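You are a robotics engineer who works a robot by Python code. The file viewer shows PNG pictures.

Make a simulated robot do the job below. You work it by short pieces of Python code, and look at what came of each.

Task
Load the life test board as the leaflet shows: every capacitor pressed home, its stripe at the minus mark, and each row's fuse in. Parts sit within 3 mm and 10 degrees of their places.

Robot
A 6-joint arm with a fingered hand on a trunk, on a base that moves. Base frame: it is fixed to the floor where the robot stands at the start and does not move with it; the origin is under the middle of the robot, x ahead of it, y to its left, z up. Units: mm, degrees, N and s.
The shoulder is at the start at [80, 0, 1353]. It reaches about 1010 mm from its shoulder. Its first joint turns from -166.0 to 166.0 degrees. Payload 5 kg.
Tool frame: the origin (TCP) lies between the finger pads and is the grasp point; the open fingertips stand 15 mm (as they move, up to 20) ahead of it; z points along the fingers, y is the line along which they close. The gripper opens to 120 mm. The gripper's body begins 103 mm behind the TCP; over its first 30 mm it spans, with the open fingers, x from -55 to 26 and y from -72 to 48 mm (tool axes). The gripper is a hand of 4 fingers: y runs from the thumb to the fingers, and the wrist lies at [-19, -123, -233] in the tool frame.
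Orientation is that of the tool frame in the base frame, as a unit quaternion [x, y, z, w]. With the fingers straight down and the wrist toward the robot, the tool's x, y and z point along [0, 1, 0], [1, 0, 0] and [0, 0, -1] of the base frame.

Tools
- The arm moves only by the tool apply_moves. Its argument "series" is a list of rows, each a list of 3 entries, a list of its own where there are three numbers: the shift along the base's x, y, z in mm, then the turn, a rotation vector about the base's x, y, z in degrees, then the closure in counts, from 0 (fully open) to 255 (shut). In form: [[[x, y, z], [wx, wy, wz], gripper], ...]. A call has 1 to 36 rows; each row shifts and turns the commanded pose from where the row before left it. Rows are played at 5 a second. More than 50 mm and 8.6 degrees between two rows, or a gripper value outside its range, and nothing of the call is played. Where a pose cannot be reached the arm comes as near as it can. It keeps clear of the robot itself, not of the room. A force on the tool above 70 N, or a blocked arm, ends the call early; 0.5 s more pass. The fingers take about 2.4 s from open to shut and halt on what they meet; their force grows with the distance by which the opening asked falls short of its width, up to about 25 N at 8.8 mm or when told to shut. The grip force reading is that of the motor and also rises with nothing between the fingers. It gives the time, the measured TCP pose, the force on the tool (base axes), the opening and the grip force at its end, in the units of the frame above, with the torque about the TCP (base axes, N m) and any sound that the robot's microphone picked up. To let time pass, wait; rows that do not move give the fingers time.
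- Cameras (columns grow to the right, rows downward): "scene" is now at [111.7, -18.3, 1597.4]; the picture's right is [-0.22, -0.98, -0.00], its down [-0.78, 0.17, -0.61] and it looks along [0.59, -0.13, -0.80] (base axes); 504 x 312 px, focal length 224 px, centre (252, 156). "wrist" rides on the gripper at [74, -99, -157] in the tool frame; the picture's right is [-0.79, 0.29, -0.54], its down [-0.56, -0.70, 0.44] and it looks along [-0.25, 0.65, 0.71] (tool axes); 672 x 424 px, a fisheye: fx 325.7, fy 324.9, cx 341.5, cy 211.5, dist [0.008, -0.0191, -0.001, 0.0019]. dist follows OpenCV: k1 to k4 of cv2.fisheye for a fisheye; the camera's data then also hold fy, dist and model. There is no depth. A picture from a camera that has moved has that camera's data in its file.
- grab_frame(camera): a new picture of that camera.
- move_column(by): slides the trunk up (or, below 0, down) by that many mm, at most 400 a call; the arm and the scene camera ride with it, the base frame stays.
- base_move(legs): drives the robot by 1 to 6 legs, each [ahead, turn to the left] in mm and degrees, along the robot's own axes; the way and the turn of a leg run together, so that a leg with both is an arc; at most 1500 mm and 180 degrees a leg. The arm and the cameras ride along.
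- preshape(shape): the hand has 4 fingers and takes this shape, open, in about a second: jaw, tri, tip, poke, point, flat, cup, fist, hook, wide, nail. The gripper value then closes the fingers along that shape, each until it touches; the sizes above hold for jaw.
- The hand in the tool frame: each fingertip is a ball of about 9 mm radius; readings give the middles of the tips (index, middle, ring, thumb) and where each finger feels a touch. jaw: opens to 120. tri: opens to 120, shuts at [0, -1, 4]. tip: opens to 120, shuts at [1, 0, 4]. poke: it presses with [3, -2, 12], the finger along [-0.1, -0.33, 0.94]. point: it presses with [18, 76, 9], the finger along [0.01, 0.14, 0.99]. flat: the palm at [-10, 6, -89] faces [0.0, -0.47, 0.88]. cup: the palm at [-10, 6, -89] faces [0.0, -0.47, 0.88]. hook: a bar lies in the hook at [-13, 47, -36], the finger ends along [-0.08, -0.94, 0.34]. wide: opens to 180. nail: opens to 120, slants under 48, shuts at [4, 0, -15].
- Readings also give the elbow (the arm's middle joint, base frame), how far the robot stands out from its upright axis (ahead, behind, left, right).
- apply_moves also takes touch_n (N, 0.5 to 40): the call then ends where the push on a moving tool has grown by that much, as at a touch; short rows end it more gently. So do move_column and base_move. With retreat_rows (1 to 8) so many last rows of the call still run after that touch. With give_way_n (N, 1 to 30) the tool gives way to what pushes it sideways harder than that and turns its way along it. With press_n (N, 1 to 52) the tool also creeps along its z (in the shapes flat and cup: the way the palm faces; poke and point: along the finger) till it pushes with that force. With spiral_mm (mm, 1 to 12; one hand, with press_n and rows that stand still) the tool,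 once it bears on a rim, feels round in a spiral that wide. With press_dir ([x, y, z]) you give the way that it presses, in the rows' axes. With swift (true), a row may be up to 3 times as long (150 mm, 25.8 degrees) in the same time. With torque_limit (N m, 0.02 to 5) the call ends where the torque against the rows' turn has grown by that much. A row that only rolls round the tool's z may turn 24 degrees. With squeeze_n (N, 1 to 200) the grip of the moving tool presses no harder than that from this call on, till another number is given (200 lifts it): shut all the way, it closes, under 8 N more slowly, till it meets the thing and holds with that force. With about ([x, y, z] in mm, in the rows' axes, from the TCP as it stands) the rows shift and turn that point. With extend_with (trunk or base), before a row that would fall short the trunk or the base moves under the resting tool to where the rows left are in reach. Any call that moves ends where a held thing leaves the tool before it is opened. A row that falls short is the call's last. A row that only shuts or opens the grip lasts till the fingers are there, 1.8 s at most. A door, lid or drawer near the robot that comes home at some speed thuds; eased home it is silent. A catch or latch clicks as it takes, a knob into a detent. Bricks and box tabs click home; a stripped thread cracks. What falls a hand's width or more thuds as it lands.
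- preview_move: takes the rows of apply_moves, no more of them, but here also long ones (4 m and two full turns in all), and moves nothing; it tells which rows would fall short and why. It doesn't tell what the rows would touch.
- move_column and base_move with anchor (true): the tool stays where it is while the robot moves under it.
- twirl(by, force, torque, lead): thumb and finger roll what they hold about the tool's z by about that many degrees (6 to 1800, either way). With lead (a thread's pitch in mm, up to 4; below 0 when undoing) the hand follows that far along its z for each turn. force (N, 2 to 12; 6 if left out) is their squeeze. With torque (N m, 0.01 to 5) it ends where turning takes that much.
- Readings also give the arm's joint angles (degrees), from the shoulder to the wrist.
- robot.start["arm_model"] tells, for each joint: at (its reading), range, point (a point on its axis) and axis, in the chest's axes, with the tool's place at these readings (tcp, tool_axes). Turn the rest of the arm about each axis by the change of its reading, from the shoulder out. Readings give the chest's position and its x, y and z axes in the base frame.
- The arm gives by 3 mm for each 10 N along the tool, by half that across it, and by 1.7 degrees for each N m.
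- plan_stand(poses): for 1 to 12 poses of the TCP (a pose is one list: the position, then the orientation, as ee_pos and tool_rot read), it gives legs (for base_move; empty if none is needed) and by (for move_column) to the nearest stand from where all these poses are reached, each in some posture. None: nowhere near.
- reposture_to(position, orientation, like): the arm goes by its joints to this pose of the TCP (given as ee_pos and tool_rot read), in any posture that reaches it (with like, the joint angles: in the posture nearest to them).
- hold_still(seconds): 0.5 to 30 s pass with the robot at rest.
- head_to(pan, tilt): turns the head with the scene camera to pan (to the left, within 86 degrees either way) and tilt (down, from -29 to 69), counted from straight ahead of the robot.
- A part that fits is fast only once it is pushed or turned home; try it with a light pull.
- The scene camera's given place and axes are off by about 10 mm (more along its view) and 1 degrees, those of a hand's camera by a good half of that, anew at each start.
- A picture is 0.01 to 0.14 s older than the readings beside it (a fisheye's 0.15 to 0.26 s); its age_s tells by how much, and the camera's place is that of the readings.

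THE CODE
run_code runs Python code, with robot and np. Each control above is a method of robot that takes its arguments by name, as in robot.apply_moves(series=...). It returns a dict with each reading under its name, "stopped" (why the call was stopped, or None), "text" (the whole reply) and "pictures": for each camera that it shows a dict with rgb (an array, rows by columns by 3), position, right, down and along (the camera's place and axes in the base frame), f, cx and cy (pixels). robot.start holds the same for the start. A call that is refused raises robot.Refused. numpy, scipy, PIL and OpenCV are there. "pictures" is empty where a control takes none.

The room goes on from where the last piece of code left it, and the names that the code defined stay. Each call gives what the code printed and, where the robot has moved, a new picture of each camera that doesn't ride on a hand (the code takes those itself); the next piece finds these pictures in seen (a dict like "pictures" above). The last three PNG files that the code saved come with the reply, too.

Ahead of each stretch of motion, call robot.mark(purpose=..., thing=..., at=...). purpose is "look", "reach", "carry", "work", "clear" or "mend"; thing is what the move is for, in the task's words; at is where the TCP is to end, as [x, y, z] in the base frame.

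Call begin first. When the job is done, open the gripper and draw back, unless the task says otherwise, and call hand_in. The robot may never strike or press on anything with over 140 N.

Request:
begin()

```text
The code runs in /workdir/runs/start0.
time: 0.0
ee_pos: [501.7, -321.3, 1025.2]
tool_rot: [0.707, 0.707, 0.0, 0.0]
ft_force: [0.5, 0.1, -0.3]
wrist_torque: [0.02, -0.03, 0.0]
gripper_width: 119.5
grasp_force: 0.1
shape: jaw
fingertips: [[7.9, 67.4, 4.1], [-14.1, 68.7, 4.6], [-36.2, 69.2, 0.4], [0.1, -69.2, 1.9]]
joint angles: [48.7, 27.1, 0.0, 116.5, 29.6, -114.0, -29.2]
elbow: [222.4, -163.2, 1010.4]
trunk travel left (down, up): [-632.0, 208.0]
robot x, y, heading: [-0.1, 2.1, -0.0]
stands out: [594.0, 296.0, 338.0, 395.0]
chest position: [0.5, 0.0, 1352.4]
chest axes: [[1.0, 0.0, -0.0001], [0.0, 1.0, 0.0001], [0.0001, -0.0001, 1.0]]
head pan, tilt: [-12.6, 52.7]
at 0 s; pictures: scene
```

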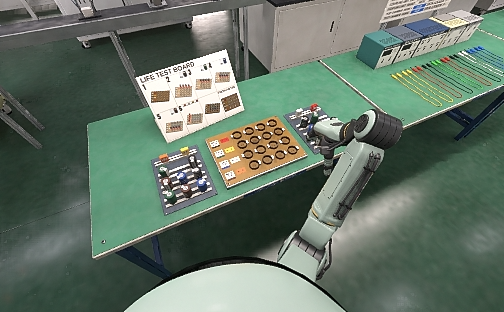

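```python
import numpy as np, cv2, json
from PIL import Image
print({k:v for k,v in robot.start.items() if k not in('pictures',)})
for k,p in robot.start['pictures'].items():
    print(k,{a:b for a,b in p.items() if a!='rgb'})
s=robot.grab_frame(camera='scene')
print(s.keys())
w=robot.grab_frame(camera='wrist')
print(w.keys(), w.get('text'))
def pic(r,c): return r['pictures'][c]
S0=pic(s,'scene'); W0=pic(w,'wrist')
print({a:b for a,b in W0.items() if a!='rgb'})
def save(p,name,box=None,k=2):
    im=Image.fromarray(p['rgb'] if isinstance(p,dict) else p)
    if box: im=im.crop(box)
    im=im.resize((int(im.width*k),int(im.height*k)),Image.BICUBIC); im.save(name)
save(S0,'s.png',(120,40,360,230),5)
save(W0,'w.png',None,2)
```

```text
{'stopped': None, 'text': 'time: 0.0\nee_pos: [501.7, -321.3, 1025.2]\ntool_rot: [0.707, 0.707, 0.0, 0.0]\nft_force: [0.5, 0.1, -0.3]\nwrist_torque: [0.02, -0.03, 0.0]\ngripper_width: 119.5\ngrasp_force: 0.1\nshape: jaw\nfingertips: [[7.9, 67.4, 4.1], [-14.1, 68.7, 4.6], [-36.2, 69.2, 0.4], [0.1, -69.2, 1.9]]\njoint angles: [48.7, 27.1, 0.0, 116.5, 29.6, -114.0, -29.2]\nelbow: [222.4, -163.2, 1010.4]\ntrunk travel left (down, up): [-632.0, 208.0]\nrobot x, y, heading: [-0.1, 2.1, -0.0]\nstands out: [594.0, 296.0, 338.0, 395.0]\nchest position: [0.5, 0.0, 1352.4]\nchest axes: [[1.0, 0.0, -0.0001], [0.0, 1.0, 0.0001], [0.0001, -0.0001, 1.0]]\nhead pan, tilt: [-12.6, 52.7]', 'time': 0.0, 'ee_pos': [501.7, -321.3, 1025.2], 'tool_rot': [0.707, 0.707, 0.0, 0.0], 'ft_force': [0.5, 0.1, -0.3], 'wrist_torque': [0.02, -0.03, 0.0], 'gripper_width': 119.5, 'grasp_force': 0.1, 'shape': 'jaw', 'fingertips': [[7.9, 67.4, 4.1], [-14.1, 68.7, 4.6], [-36.2, 69.2, 0.4], [0.1, -69.2, 1.9]], 'joint angles': [48.7, 27.1, 0.0, 116.5, 29.6, -114.0, -29.2], 'elbow': [222.4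, -163.2, 1010.4], 'trunk travel left (down, up)': [-632.0, 208.0], 'robot x, y, heading': [-0.1, 2.1, -0.0], 'stands out': [594.0, 296.0, 338.0, 395.0], 'chest position': [0.5, 0.0, 1352.4], 'chest axes': [[1.0, 0.0, -0.0001], [0.0, 1.0, 0.0001], [0.0001, -0.0001, 1.0]], 'head pan, tilt': [-12.6, 52.7], 'arm_model': {'at': [48.68, 27.12, 0.0, 116.48, 29.65, -114.02, -29.21], 'range': [[-164.0, 164.0], [-66.0, 124.0], [0.0, 0.0], [2.0, 147.0], [-164.0, 164.0], [-115.0, 115.0], [-172.0, 172.0]], 'point': [[79.9, 0.2, 105.1], [79.9, 0.2, 0.1], [116.7, -41.7, -108.6], [225.2, -165.2, -344.6], [288.4, -237.0, -280.0], [378.9, -340.0, -93.9], [421.0, -340.0, -149.9]], 'axis': [[0.0001, -0.0001, -1.0], [-0.7511, -0.6602, 0.0], [0.0, 0.0, 0.0], [-0.7511, -0.6602, 0.0], [0.3917, -0.4456, 0.805], [-0.3898, -0.8729, -0.2935], [0.6018, -0.0003, -0.7986]], 'slides': [False, False, False, False, False, False, False], 'tcp': [501.8, -320.6, -326.9], 'tool_axes': [[0.0, 1.0, -0.0003], [1.0, 0.0, 0.0], [0.0, -0.0003, -1.0]]}}
scene {'position': array([ 111.7,  -18.3, 1597.4]), 'right': array([-2.175e-01, -9.761e-01, -1.000e-04]), 'down': array([-0.776 ,  0.173 , -0.6066]), 'along': array([ 0.5921, -0.1319, -0.795 ]), 'f': 223.5, 'cx': 252.0, 'cy': 156.0, 'age_s': 0.02}
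wrist {'position': array([ 402.6, -246. , 1182.3]), 'right': array([ 0.2884, -0.7889,  0.5426]), 'down': array([-0.7005, -0.5602, -0.4422]), 'along': array([ 0.6528, -0.2526, -0.7141]), 'f': 325.7, 'cx': 341.5, 'cy': 211.5, 'fy': 324.9, 'dist': array([ 0.008 , -0.0191, -0.001 ,  0.0019]), 'model': 'fisheye', 'age_s': 0.242}
dict_keys(['stopped', 'text', 'taken', 'pictures'])
dict_keys(['stopped', 'text', 'taken', 'pictures']) taken
{'position': array([ 402.6, -246. , 1182.3]), 'right': array([ 0.2884, -0.7889,  0.5426]), 'down': array([-0.7005, -0.5602, -0.4422]), 'along': array([ 0.6528, -0.2526, -0.7141]), 'f': 325.7, 'cx': 341.5, 'cy': 211.5, 'fy': 324.9, 'dist': array([ 0.008 , -0.0191, -0.001 ,  0.0019]), 'model': 'fisheye', 'age_s': 0.242}
at 0 s; pictures: s.png, w.png
```

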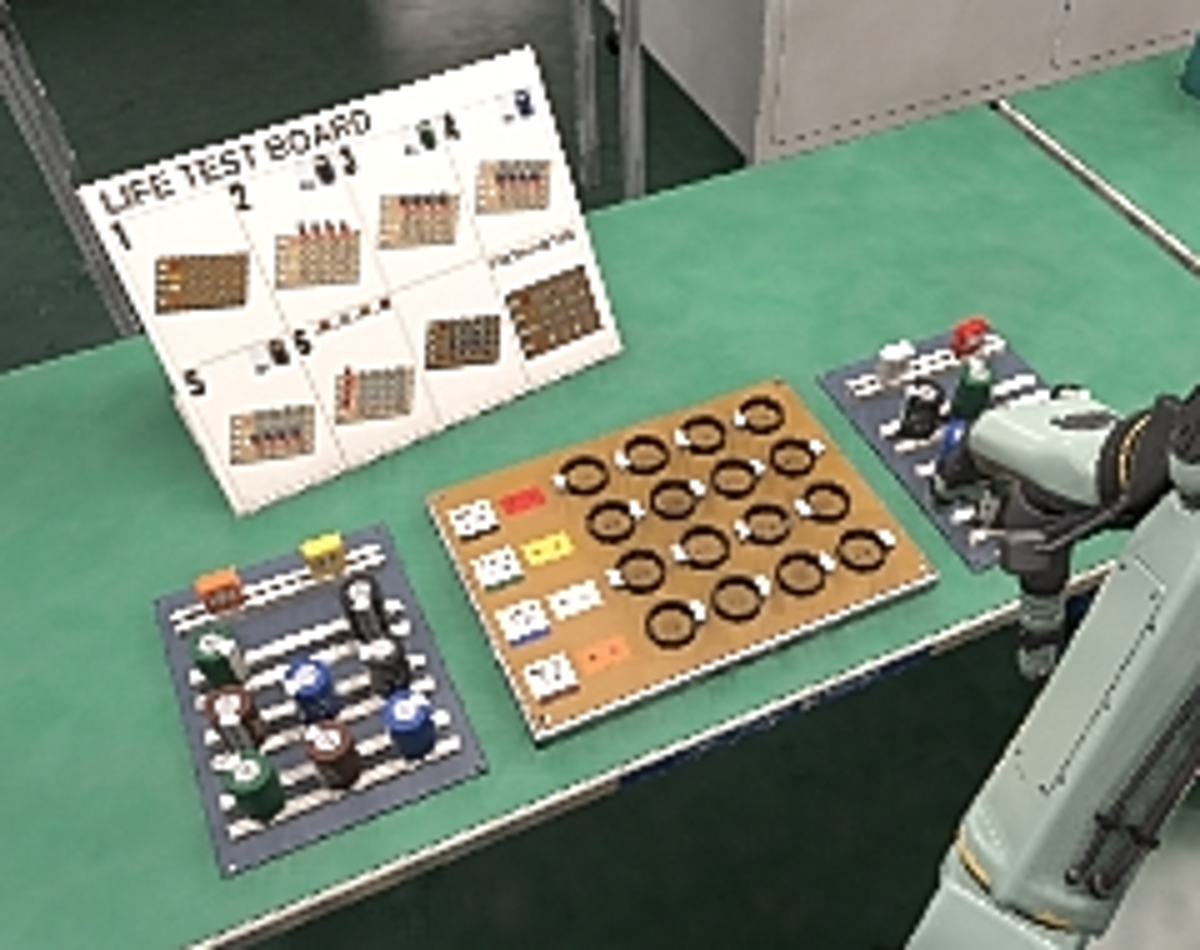

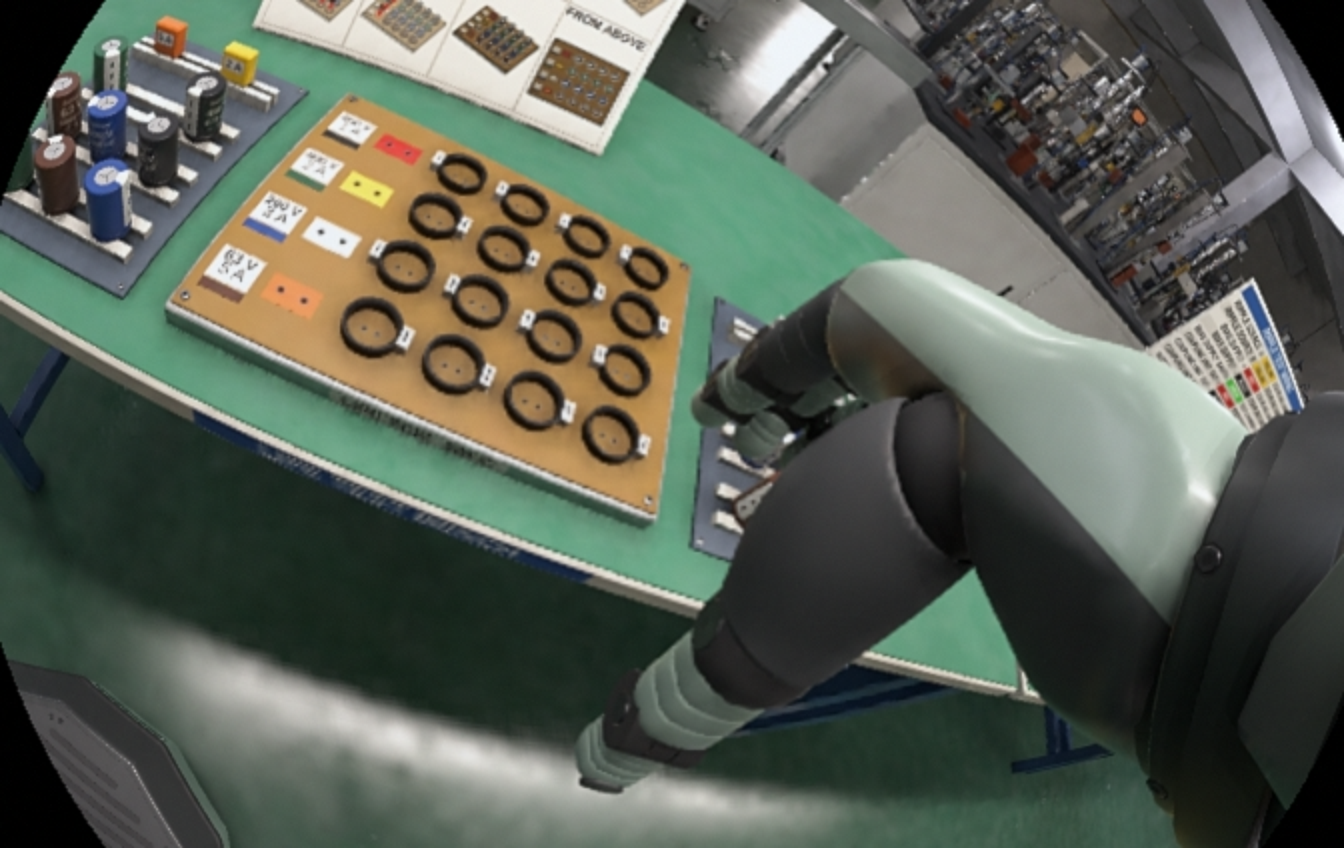

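```python
from scipy.spatial.transform import Rotation as Rot
from scipy.optimize import least_squares
def ray(p,u,v):
    if p.get('model')=='fisheye':
        x=(u-p['cx'])/p['f']; y=(v-p['cy'])/p['fy']; td=np.hypot(x,y); t=td; k=p['dist']
        for _ in range(20):
            g=t*(1+k[0]*t**2+k[1]*t**4+k[2]*t**6+k[3]*t**8)-td
            dg=1+3*k[0]*t**2+5*k[1]*t**4+7*k[2]*t**6+9*k[3]*t**8
            t-=g/dg
        s=np.sin(t)/max(td,1e-9); d=np.array([x*s,y*s,np.cos(t)])
    else:
        d=np.array([(u-p['cx'])/p['f'],(v-p['cy'])/p['f'],1.]); d/=np.linalg.norm(d)
    return d[0]*np.array(p['right'])+d[1]*np.array(p['down'])+d[2]*np.array(p['along'])
def proj(p,X):
    X=np.asarray(X,float); D=X-np.array(p['position'])
    x=D@np.array(p['right']);y=D@np.array(p['down']);z=D@np.array(p['along'])
    if p.get('model')=='fisheye':
        r=np.hypot(x,y); t=np.arctan2(r,z); k=p['dist']
        td=t*(1+k[0]*t**2+k[1]*t**4+k[2]*t**6+k[3]*t**8); s=td/np.maximum(r,1e-9)
        return np.stack([p['cx']+p['f']*x*s,p['cy']+p['fy']*y*s],-1)
    return np.stack([p['cx']+p['f']*x/z,p['cy']+p['f']*y/z],-1)
def onz(p,u,v,z):
    d=ray(p,u,v); o=np.array(p['position']); return o+d*(z-o[2])/d[2]
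def tri(obs):
    A=np.zeros((3,3));b=np.zeros(3)
    for p,u,v in obs:
        d=ray(p,u,v);M=np.eye(3)-np.outer(d,d);A+=M;b+=M@np.array(p['position'])
    X=np.linalg.solve(A,b)
    return X,[np.round(proj(p,X)-[u,v],1) for p,u,v in obs]
def sc(x,y): return (120+x/5-.5,40+y/5-.5)
def wc(x,y): return (x/2-.5,y/2-.5)
for n,a,b in [('s00',(583,475),(461,172)),('s03',(760,414),(646,268)),('s30',(671,623),(372,326)),('s33',(861,550),(611,434)),('cornerFL',(541,735),(168,308)),('cornerFR',(937,573),(656,514)),('leafR',(622,349),(600,153)),('leafL',(238,514),(255,25)),('trayL',(487,770),(122,297))]:
    print(n,tri([(S0,*sc(*a)),(W0,*wc(*b))]))
save(W0,'w1.png',(0,0,180,170),6)
save(W0,'w2.png',(120,0,360,100),6)
save(W0,'w3.png',(70,30,360,280),4)
```

```text
s00 (array([ 836.54948006, -101.81632395,  810.42090489]), [array([-0. ,  0.6]), array([ 1.4, -1.1])])
s03 (array([ 882.75026432, -288.58050918,  806.84704451]), [array([-0.3,  0.7]), array([ 1.9, -0.7])])
s30 (array([ 648.19228011, -145.6778796 ,  816.10665694]), [array([0.1, 0.2]), array([ 0.3, -0.7])])
s33 (array([ 676.9360348 , -323.3478959 ,  832.43058902]), [array([0.1, 0.3]), array([ 0.5, -0.8])])
cornerFL (array([571.61468769, -20.6913975 , 802.9787047 ]), [array([0.2, 0.3]), array([ 0.3, -1. ])])
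cornerFR (array([ 610.64413706, -359.70647567,  875.24893811]), [array([ 0. , -0.1]), array([-0.2,  0.2])])
leafR (array([1034.26770649, -176.79198259,  783.00191408]), [array([-0.3,  0.8]), array([ 2. , -0.8])])
leafL (array([891.62798725, 229.33360317, 774.72404513]), [array([0. , 0.6]), array([ 1. , -1.1])])
trayL (array([562.69209298,  27.32840212, 781.50292335]), [array([0.1, 0.1]), array([-0. , -0.3])])
at 0 s; pictures: w1.png, w2.png, w3.png
```

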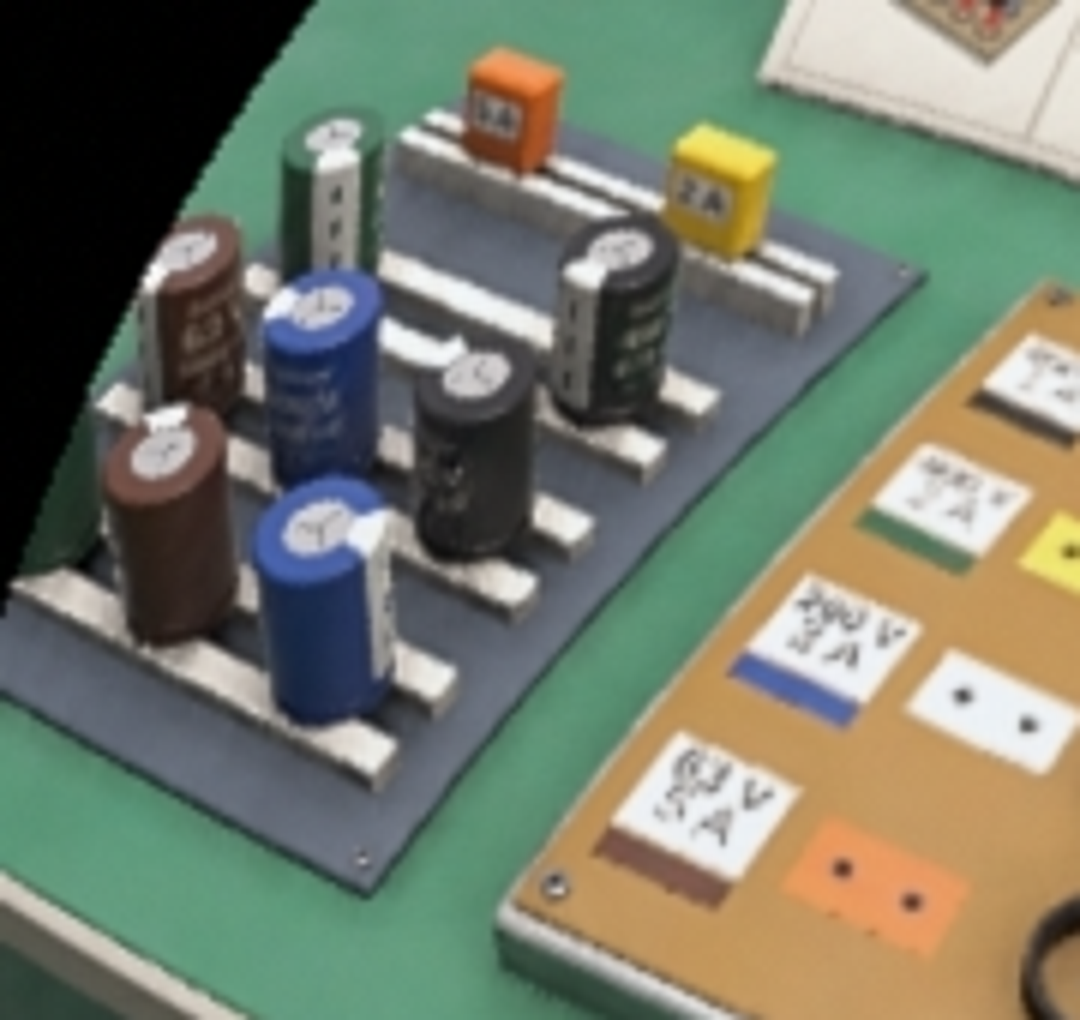

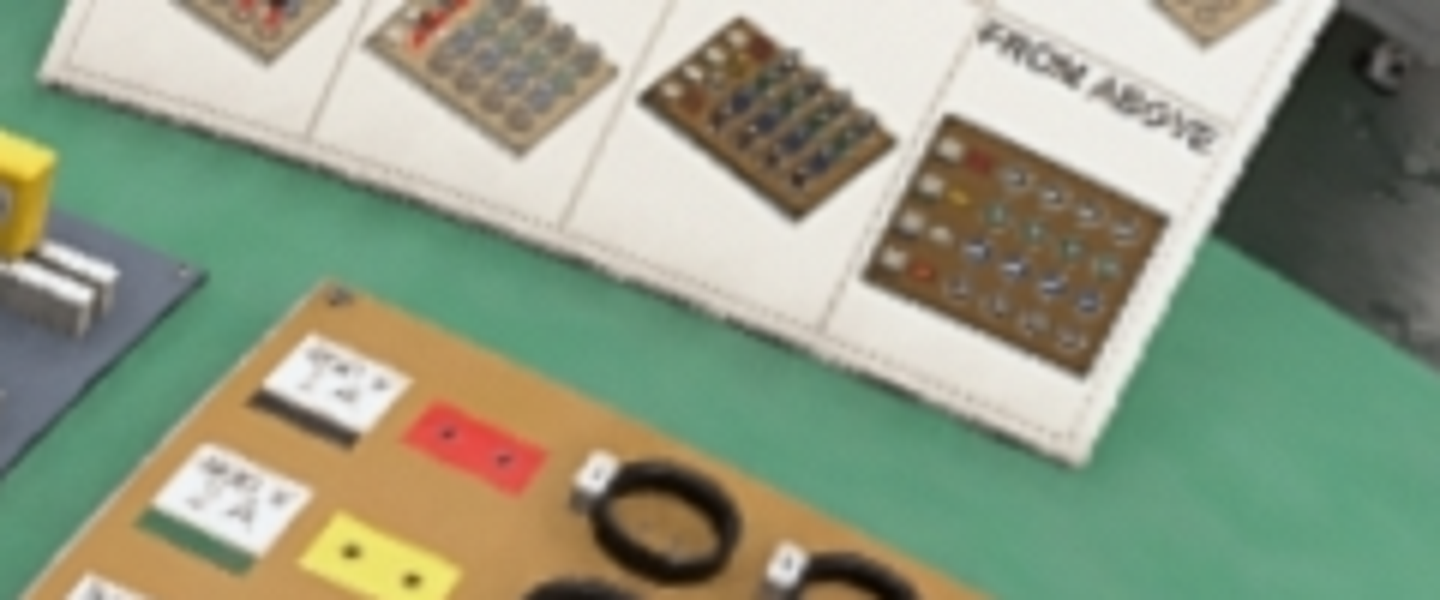

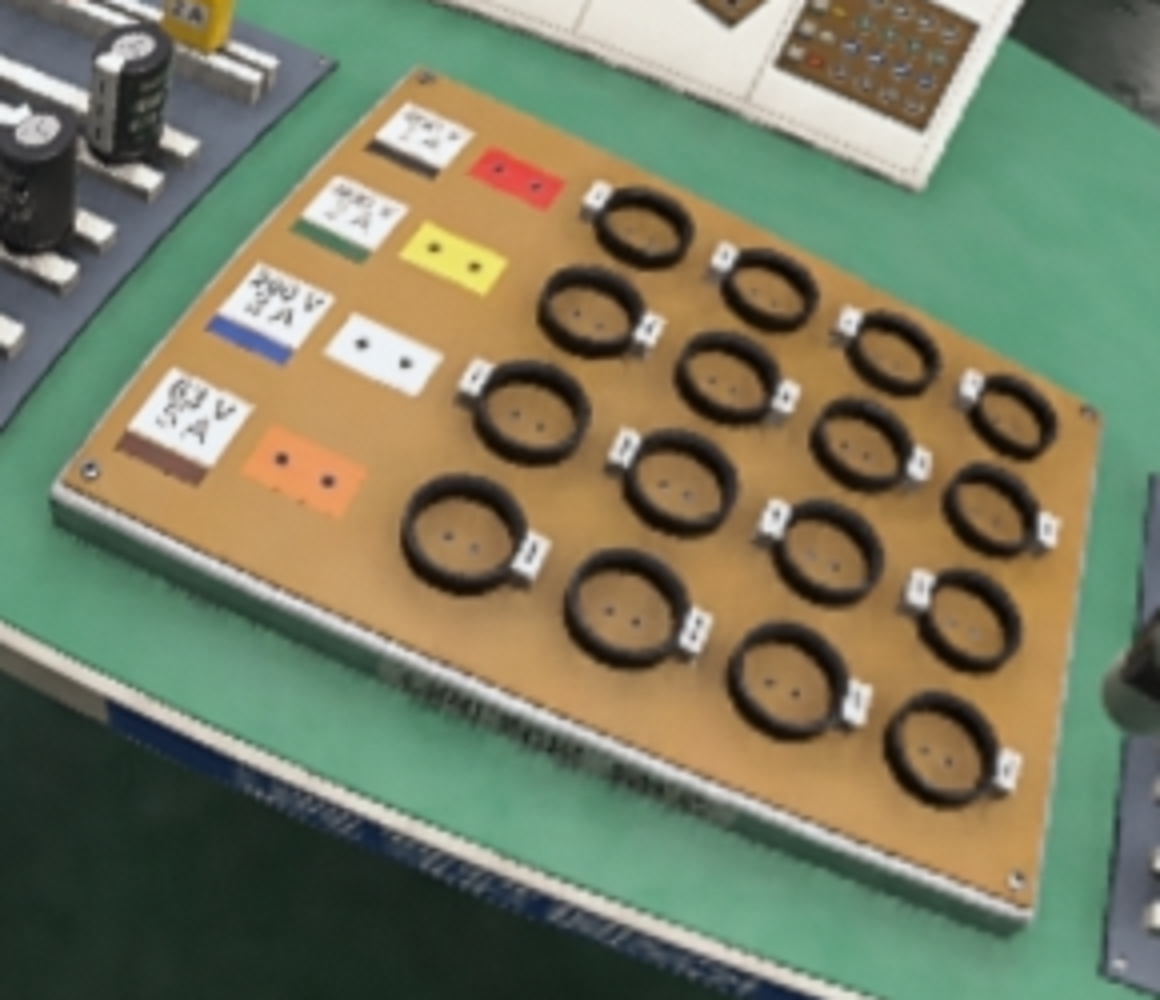

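```python
def topview(p,z,xr,yr,res=1.0,grid=100):
    xs=np.arange(xr[1],xr[0],-res); ys=np.arange(yr[1],yr[0],-res)
    X,Y=np.meshgrid(xs,ys,indexing='ij'); P=np.stack([X,Y,np.full_like(X,z)],-1)
    uv=proj(p,P).astype(np.float32)
    im=cv2.remap(p['rgb'],uv[...,0],uv[...,1],cv2.INTER_CUBIC)
    if grid:
        for x in np.arange(np.ceil(xr[0]/grid)*grid,xr[1],grid):
            r=int((xr[1]-x)/res); im[r:r+1,::4]=(255,255,0); cv2.putText(im,str(int(x)),(2,r-2),0,0.4,(255,255,0),1)
        for y in np.arange(np.ceil(yr[0]/grid)*grid,yr[1],grid):
            c=int((yr[1]-y)/res); im[::4,c:c+1]=(255,255,0); cv2.putText(im,str(int(y)),(c+2,12),0,0.4,(255,255,0),1)
    return im
Image.fromarray(topview(S0,780,(200,1300),(-900,600),1.1)).save('t1.png')
Image.fromarray(topview(W0,800,(500,1050),(-550,300),0.65)).save('t2.png')
save(S0,'s.png',None,2.6)
```

```text
at 0 s; pictures: t1.png, t2.png, s.png
```

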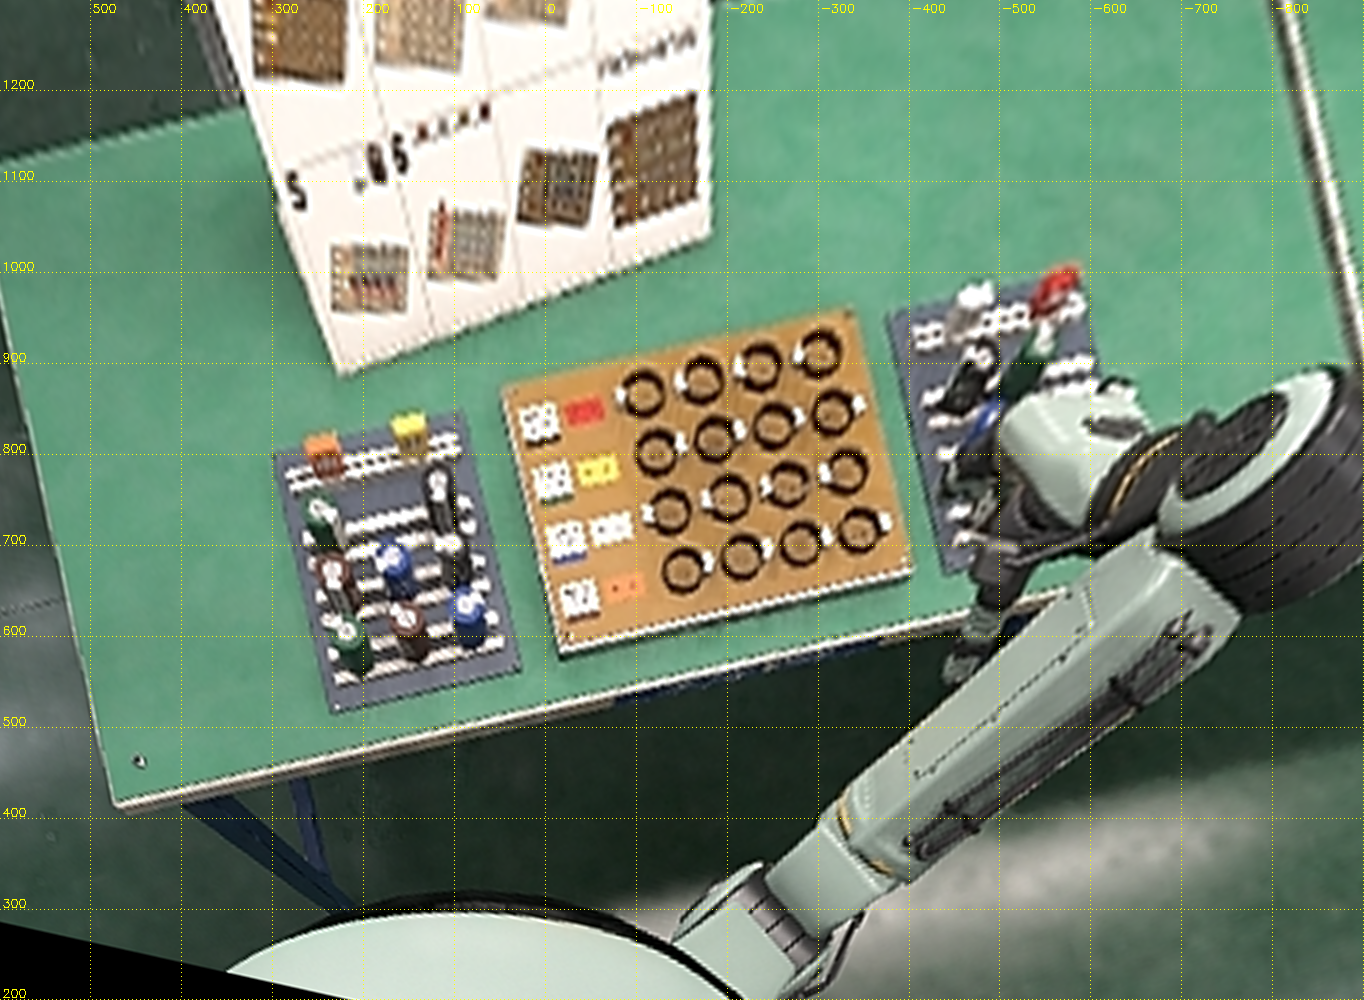

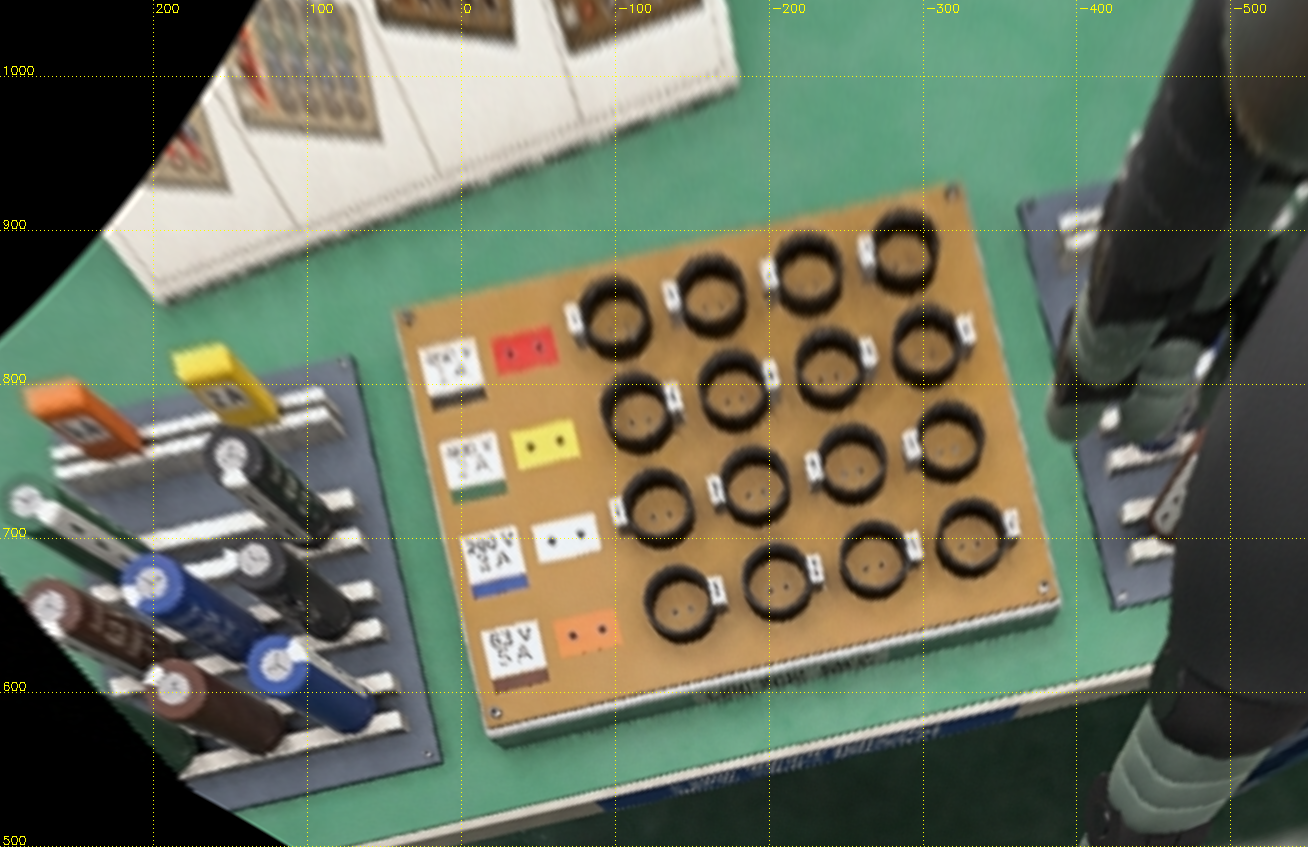

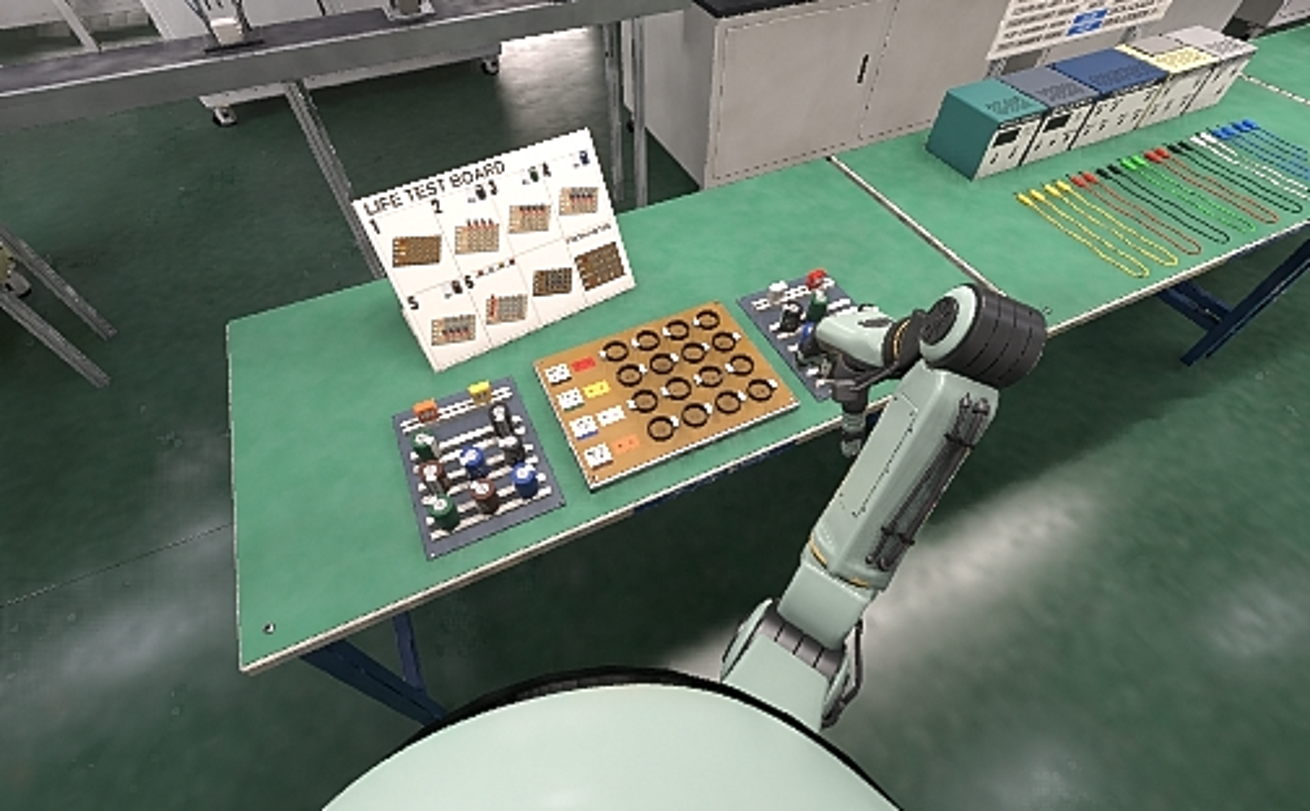

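```python
AM=robot.start['arm_model']
q0=np.array(AM['at']); RNG=np.array(AM['range'])
def fk(q,full=False):
    R=np.eye(3); t=np.zeros(3); pts=[];axs=[]
    for i in range(7):
        a=np.array(AM['axis'][i]); p=np.array(AM['point'][i])
        pts.append(R@p+t); axs.append(R@a)
        if np.linalg.norm(a)<.5: continue
        Ri=Rot.from_rotvec(a/np.linalg.norm(a)*np.radians(q[i]-q0[i])).as_matrix()
        t=R@(p-Ri@p)+t; R=R@Ri
    P=R@np.array(AM['tcp'])+t; Rt=R@np.array(AM['tool_axes']).T
    return (P,Rt,pts,axs) if full else (P,Rt)
IDX=[0,1,3,4,5,6]
def ik(P,R,q):
    q=q.copy()
    for it in range(40):
        p,r,pts,axs=fk(q,True)
        e=np.r_[P-p,200*Rot.from_matrix(R@r.T).as_rotvec()]
        if np.linalg.norm(e)<0.3: return q,True
        J=np.array([np.r_[np.cross(axs[i],p-pts[i]),200*axs[i]] for i in IDX]).T
        dq=np.degrees(J.T@np.linalg.solve(J@J.T+25*np.eye(6),e)); m=np.abs(dq).max()
        if m>15: dq*=15/m
        q[IDX]+=dq; q=np.clip(q,RNG[:,0],RNG[:,1])
    return q,False
RD=np.array([[0,1,0],[1,0,0],[0,0,-1.]]).T
def Rz(a): return Rot.from_euler('z',a,degrees=True).as_matrix()
def Ryaw(a): return Rz(a)@RD
def yawrange(P):
    az=np.degrees(np.arctan2(P[1],P[0]-80)); az=round(az/10)*10
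    qi=q0.copy(); qi[0]=-az; qi[4]=0; qi[6]=0; qi[5]=-90
    qc,ok=ik(P,Ryaw(az),qi)
    if not ok: return None
    out=[]
    for s in(-1,1):
        q=qc;a=az
        while abs(a-az)<180:
            q2,ok=ik(P,Ryaw(a+10*s),q)
            if not ok: break
            q=q2;a+=10*s
        out.append(a)
    return out
for n0,t0,cz in [(130,-320,1352),(130,-320,1420),(130,-320,1300),(170,-320,1352),(170,-320,1420)]:
    print(n0,t0,cz)
    for nm,n,t in [('Lnear',600,80),('Lfar',810,60),('Lnr',600,-50),('Bnear',600,-350),('Bfar',800,-470),('Rnear',600,-740),('Rfar',810,-720)]:
        print('  ',nm,[yawrange(np.array([n-n0,t-t0,z-cz])) for z in (830,930)])
```

```text
130 -320 1352
   Lnear [[-50, 160], [-20, 120]]
   Lfar [[-50, 100], [-60, 110]]
   Lnr [[-50, 120], [-20, 90]]
   Bnear [[-80, 70], [-50, 40]]
   Bfar [[-150, 100], [-90, 80]]
   Rnear [[-150, 100], [-120, 30]]
   Rfar [[-110, 20], [-130, 40]]
130 -320 1420
   Lnear [[-100, 170], [-40, 140]]
   Lfar [[-30, 80], [-50, 100]]
   Lnr [[-70, 140], [-40, 110]]
   Bnear [[-90, 90], [-70, 60]]
   Bfar [[-130, 80], [-120, 110]]
   Rnear [[-180, 70], [-140, 60]]
   Rfar [[-90, 10], [-120, 30]]
130 -320 1300
   Lnear [[-40, 140], [-10, 110]]
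   Lfar [[-60, 100], [-70, 120]]
   Lnr [[-30, 110], [0, 80]]
   Bnear [[-70, 60], [-30, 20]]
   Bfar [[-110, 120], [-80, 60]]
   Rnear [[-130, 50], [-110, 20]]
   Rfar [[-120, 30], [-130, 50]]
170 -320 1352
   Lnear [[-40, 150], [-20, 120]]
   Lfar [[-60, 110], [-80, 130]]
   Lnr [[-40, 120], [-20, 90]]
   Bnear [[-80, 70], [-50, 40]]
   Bfar [[-110, 140], [-90, 60]]
   Rnear [[-140, 60], [-120, 20]]
   Rfar [[-130, 40], [-140, 50]]
170 -320 1420
   Lnear [[-70, 220], [-30, 140]]
   Lfar [[-50, 100], [-70, 120]]
   Lnr [[-60, 140], [-30, 110]]
   Bnear [[-90, 90], [-70, 60]]
   Bfar [[-150, 100], [-100, 90]]
   Rnear [[-210, 90], [-130, 40]]
   Rfar [[-110, 20], [-130, 40]]
at 0 s; pictures: none, as the robot has not moved
```

```python
robot.mark(purpose='reach',thing='the stand in front of the life test board',at=[779,-483,1105])
r=robot.base_move(legs=[[0,-52.3],[358,0],[0,65.2]])
print(r['text'])
r=robot.move_column(by=80)
print(r['text'])
last=r
LOG=[]
def snap(tag=''):
    p=dict(robot.grab_frame(camera='wrist')['pictures']['wrist'])
    p['ee']=np.array(last['ee_pos']); p['rot']=np.array(last['tool_rot']); p['tag']=tag; p['tips']=last.get('fingertips')
    LOG.append(p); return p
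W0=dict(W0); W0['ee']=np.array(robot.start['ee_pos']);W0['rot']=np.array(robot.start['tool_rot']);W0['tag']='start';LOG.append(W0)
W1=snap('stand'); save(W1,'w.png')
```

```text
time: 8.6
ee_pos: [781.4, -466.9, 1025.0]
tool_rot: [0.611, 0.792, -0.001, 0.0]
ft_force: [-0.2, 0.1, 1.7]
wrist_torque: [-0.01, -0.01, -0.01]
gripper_width: 119.9
grasp_force: 0.1
shape: jaw
fingertips: [[7.9, 67.4, 4.1], [-14.1, 68.7, 4.6], [-36.2, 69.2, 0.4], [0.1, -69.2, 1.9]]
joint angles: [48.7, 27.1, 0.0, 116.5, 29.6, -114.0, -29.3]
elbow: [475.0, -384.4, 1006.4]
trunk travel left (down, up): [-632.0, 208.0]
robot x, y, heading: [215.1, -281.9, 14.9]
stands out: [594.0, 296.0, 338.0, 394.0]
chest position: [215.7, -282.3, 1353.0]
chest axes: [[0.9679, 0.2513, -0.0001], [-0.2513, 0.9679, 0.0], [0.0001, 0.0001, 1.0]]
head pan, tilt: [-12.6, 52.7]
time: 10.2
ee_pos: [782.8, -466.4, 1104.6]
tool_rot: [0.612, 0.791, -0.001, 0.0]
ft_force: [0.4, -0.9, 0.0]
wrist_torque: [0.02, -0.01, 0.01]
gripper_width: 119.9
grasp_force: 0.0
shape: jaw
fingertips: [[7.9, 67.4, 4.1], [-14.1, 68.7, 4.6], [-36.2, 69.2, 0.4], [0.1, -69.2, 1.9]]
joint angles: [48.6, 27.1, 0.0, 116.5, 29.6, -114.0, -29.2]
elbow: [475.0, -388.1, 1088.6]
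trunk travel left (down, up): [-712.0, 128.0]
robot x, y, heading: [215.1, -281.9, 14.8]
stands out: [594.0, 296.0, 338.0, 394.0]
chest position: [214.6, -283.7, 1432.5]
chest axes: [[0.9682, 0.2501, -0.0002], [-0.2501, 0.9682, 0.0003], [0.0003, -0.0002, 1.0]]
head pan, tilt: [-12.6, 52.7]
at 10 s; pictures: scene, w.png
```

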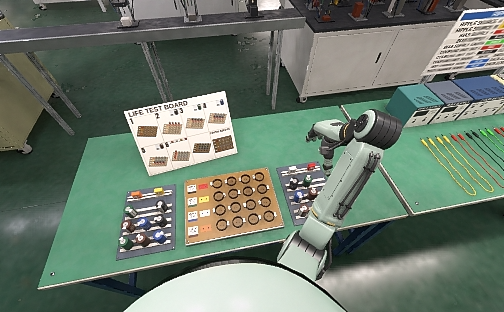

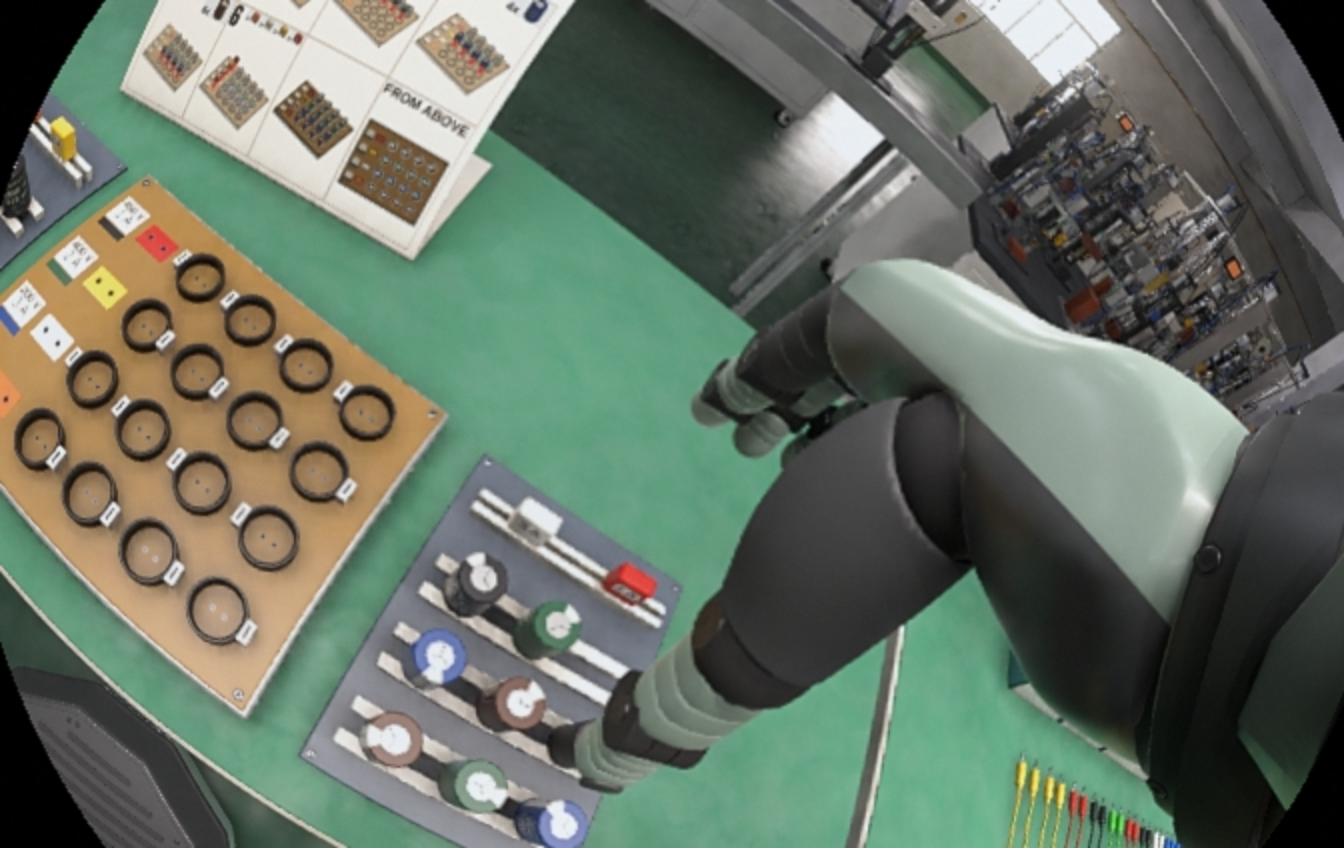

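```python
robot.mark(purpose='reach',thing='black capacitor',at=[870,-440,950])
r=robot.preshape(shape='tri'); print(r['text']); last=r
W2=snap('tri')
save(W2,'w.png')
save(W2,'w1.png',(0,80,240,370),4.5)
save(W2,'w2.png',(140,215,350,424),6)
```

```text
time: 11.1
ee_pos: [780.3, -467.3, 1104.0]
tool_rot: [0.612, 0.791, -0.001, 0.0]
ft_force: [0.1, -0.6, 0.4]
wrist_torque: [0.01, -0.01, 0.0]
gripper_width: 118.6
grasp_force: 0.1
shape: tri
fingertips: [[11.2, 68.1, 4.2], [-10.8, 68.9, 5.0], [-33.0, -7.6, -62.6], [-0.2, -70.6, 2.3]]
joint angles: [48.6, 27.2, 0.0, 116.5, 29.6, -114.1, -29.1]
elbow: [473.6, -386.2, 1088.6]
trunk travel left (down, up): [-712.0, 128.0]
robot x, y, heading: [215.1, -281.9, 14.8]
stands out: [594.0, 296.0, 338.0, 394.0]
chest position: [214.2, -283.5, 1432.6]
chest axes: [[0.9682, 0.2502, 0.0], [-0.2502, 0.9682, 0.0], [0.0, -0.0001, 1.0]]
head pan, tilt: [-12.6, 52.7]
at 11 s; pictures: scene, w.png, w1.png, w2.png
```

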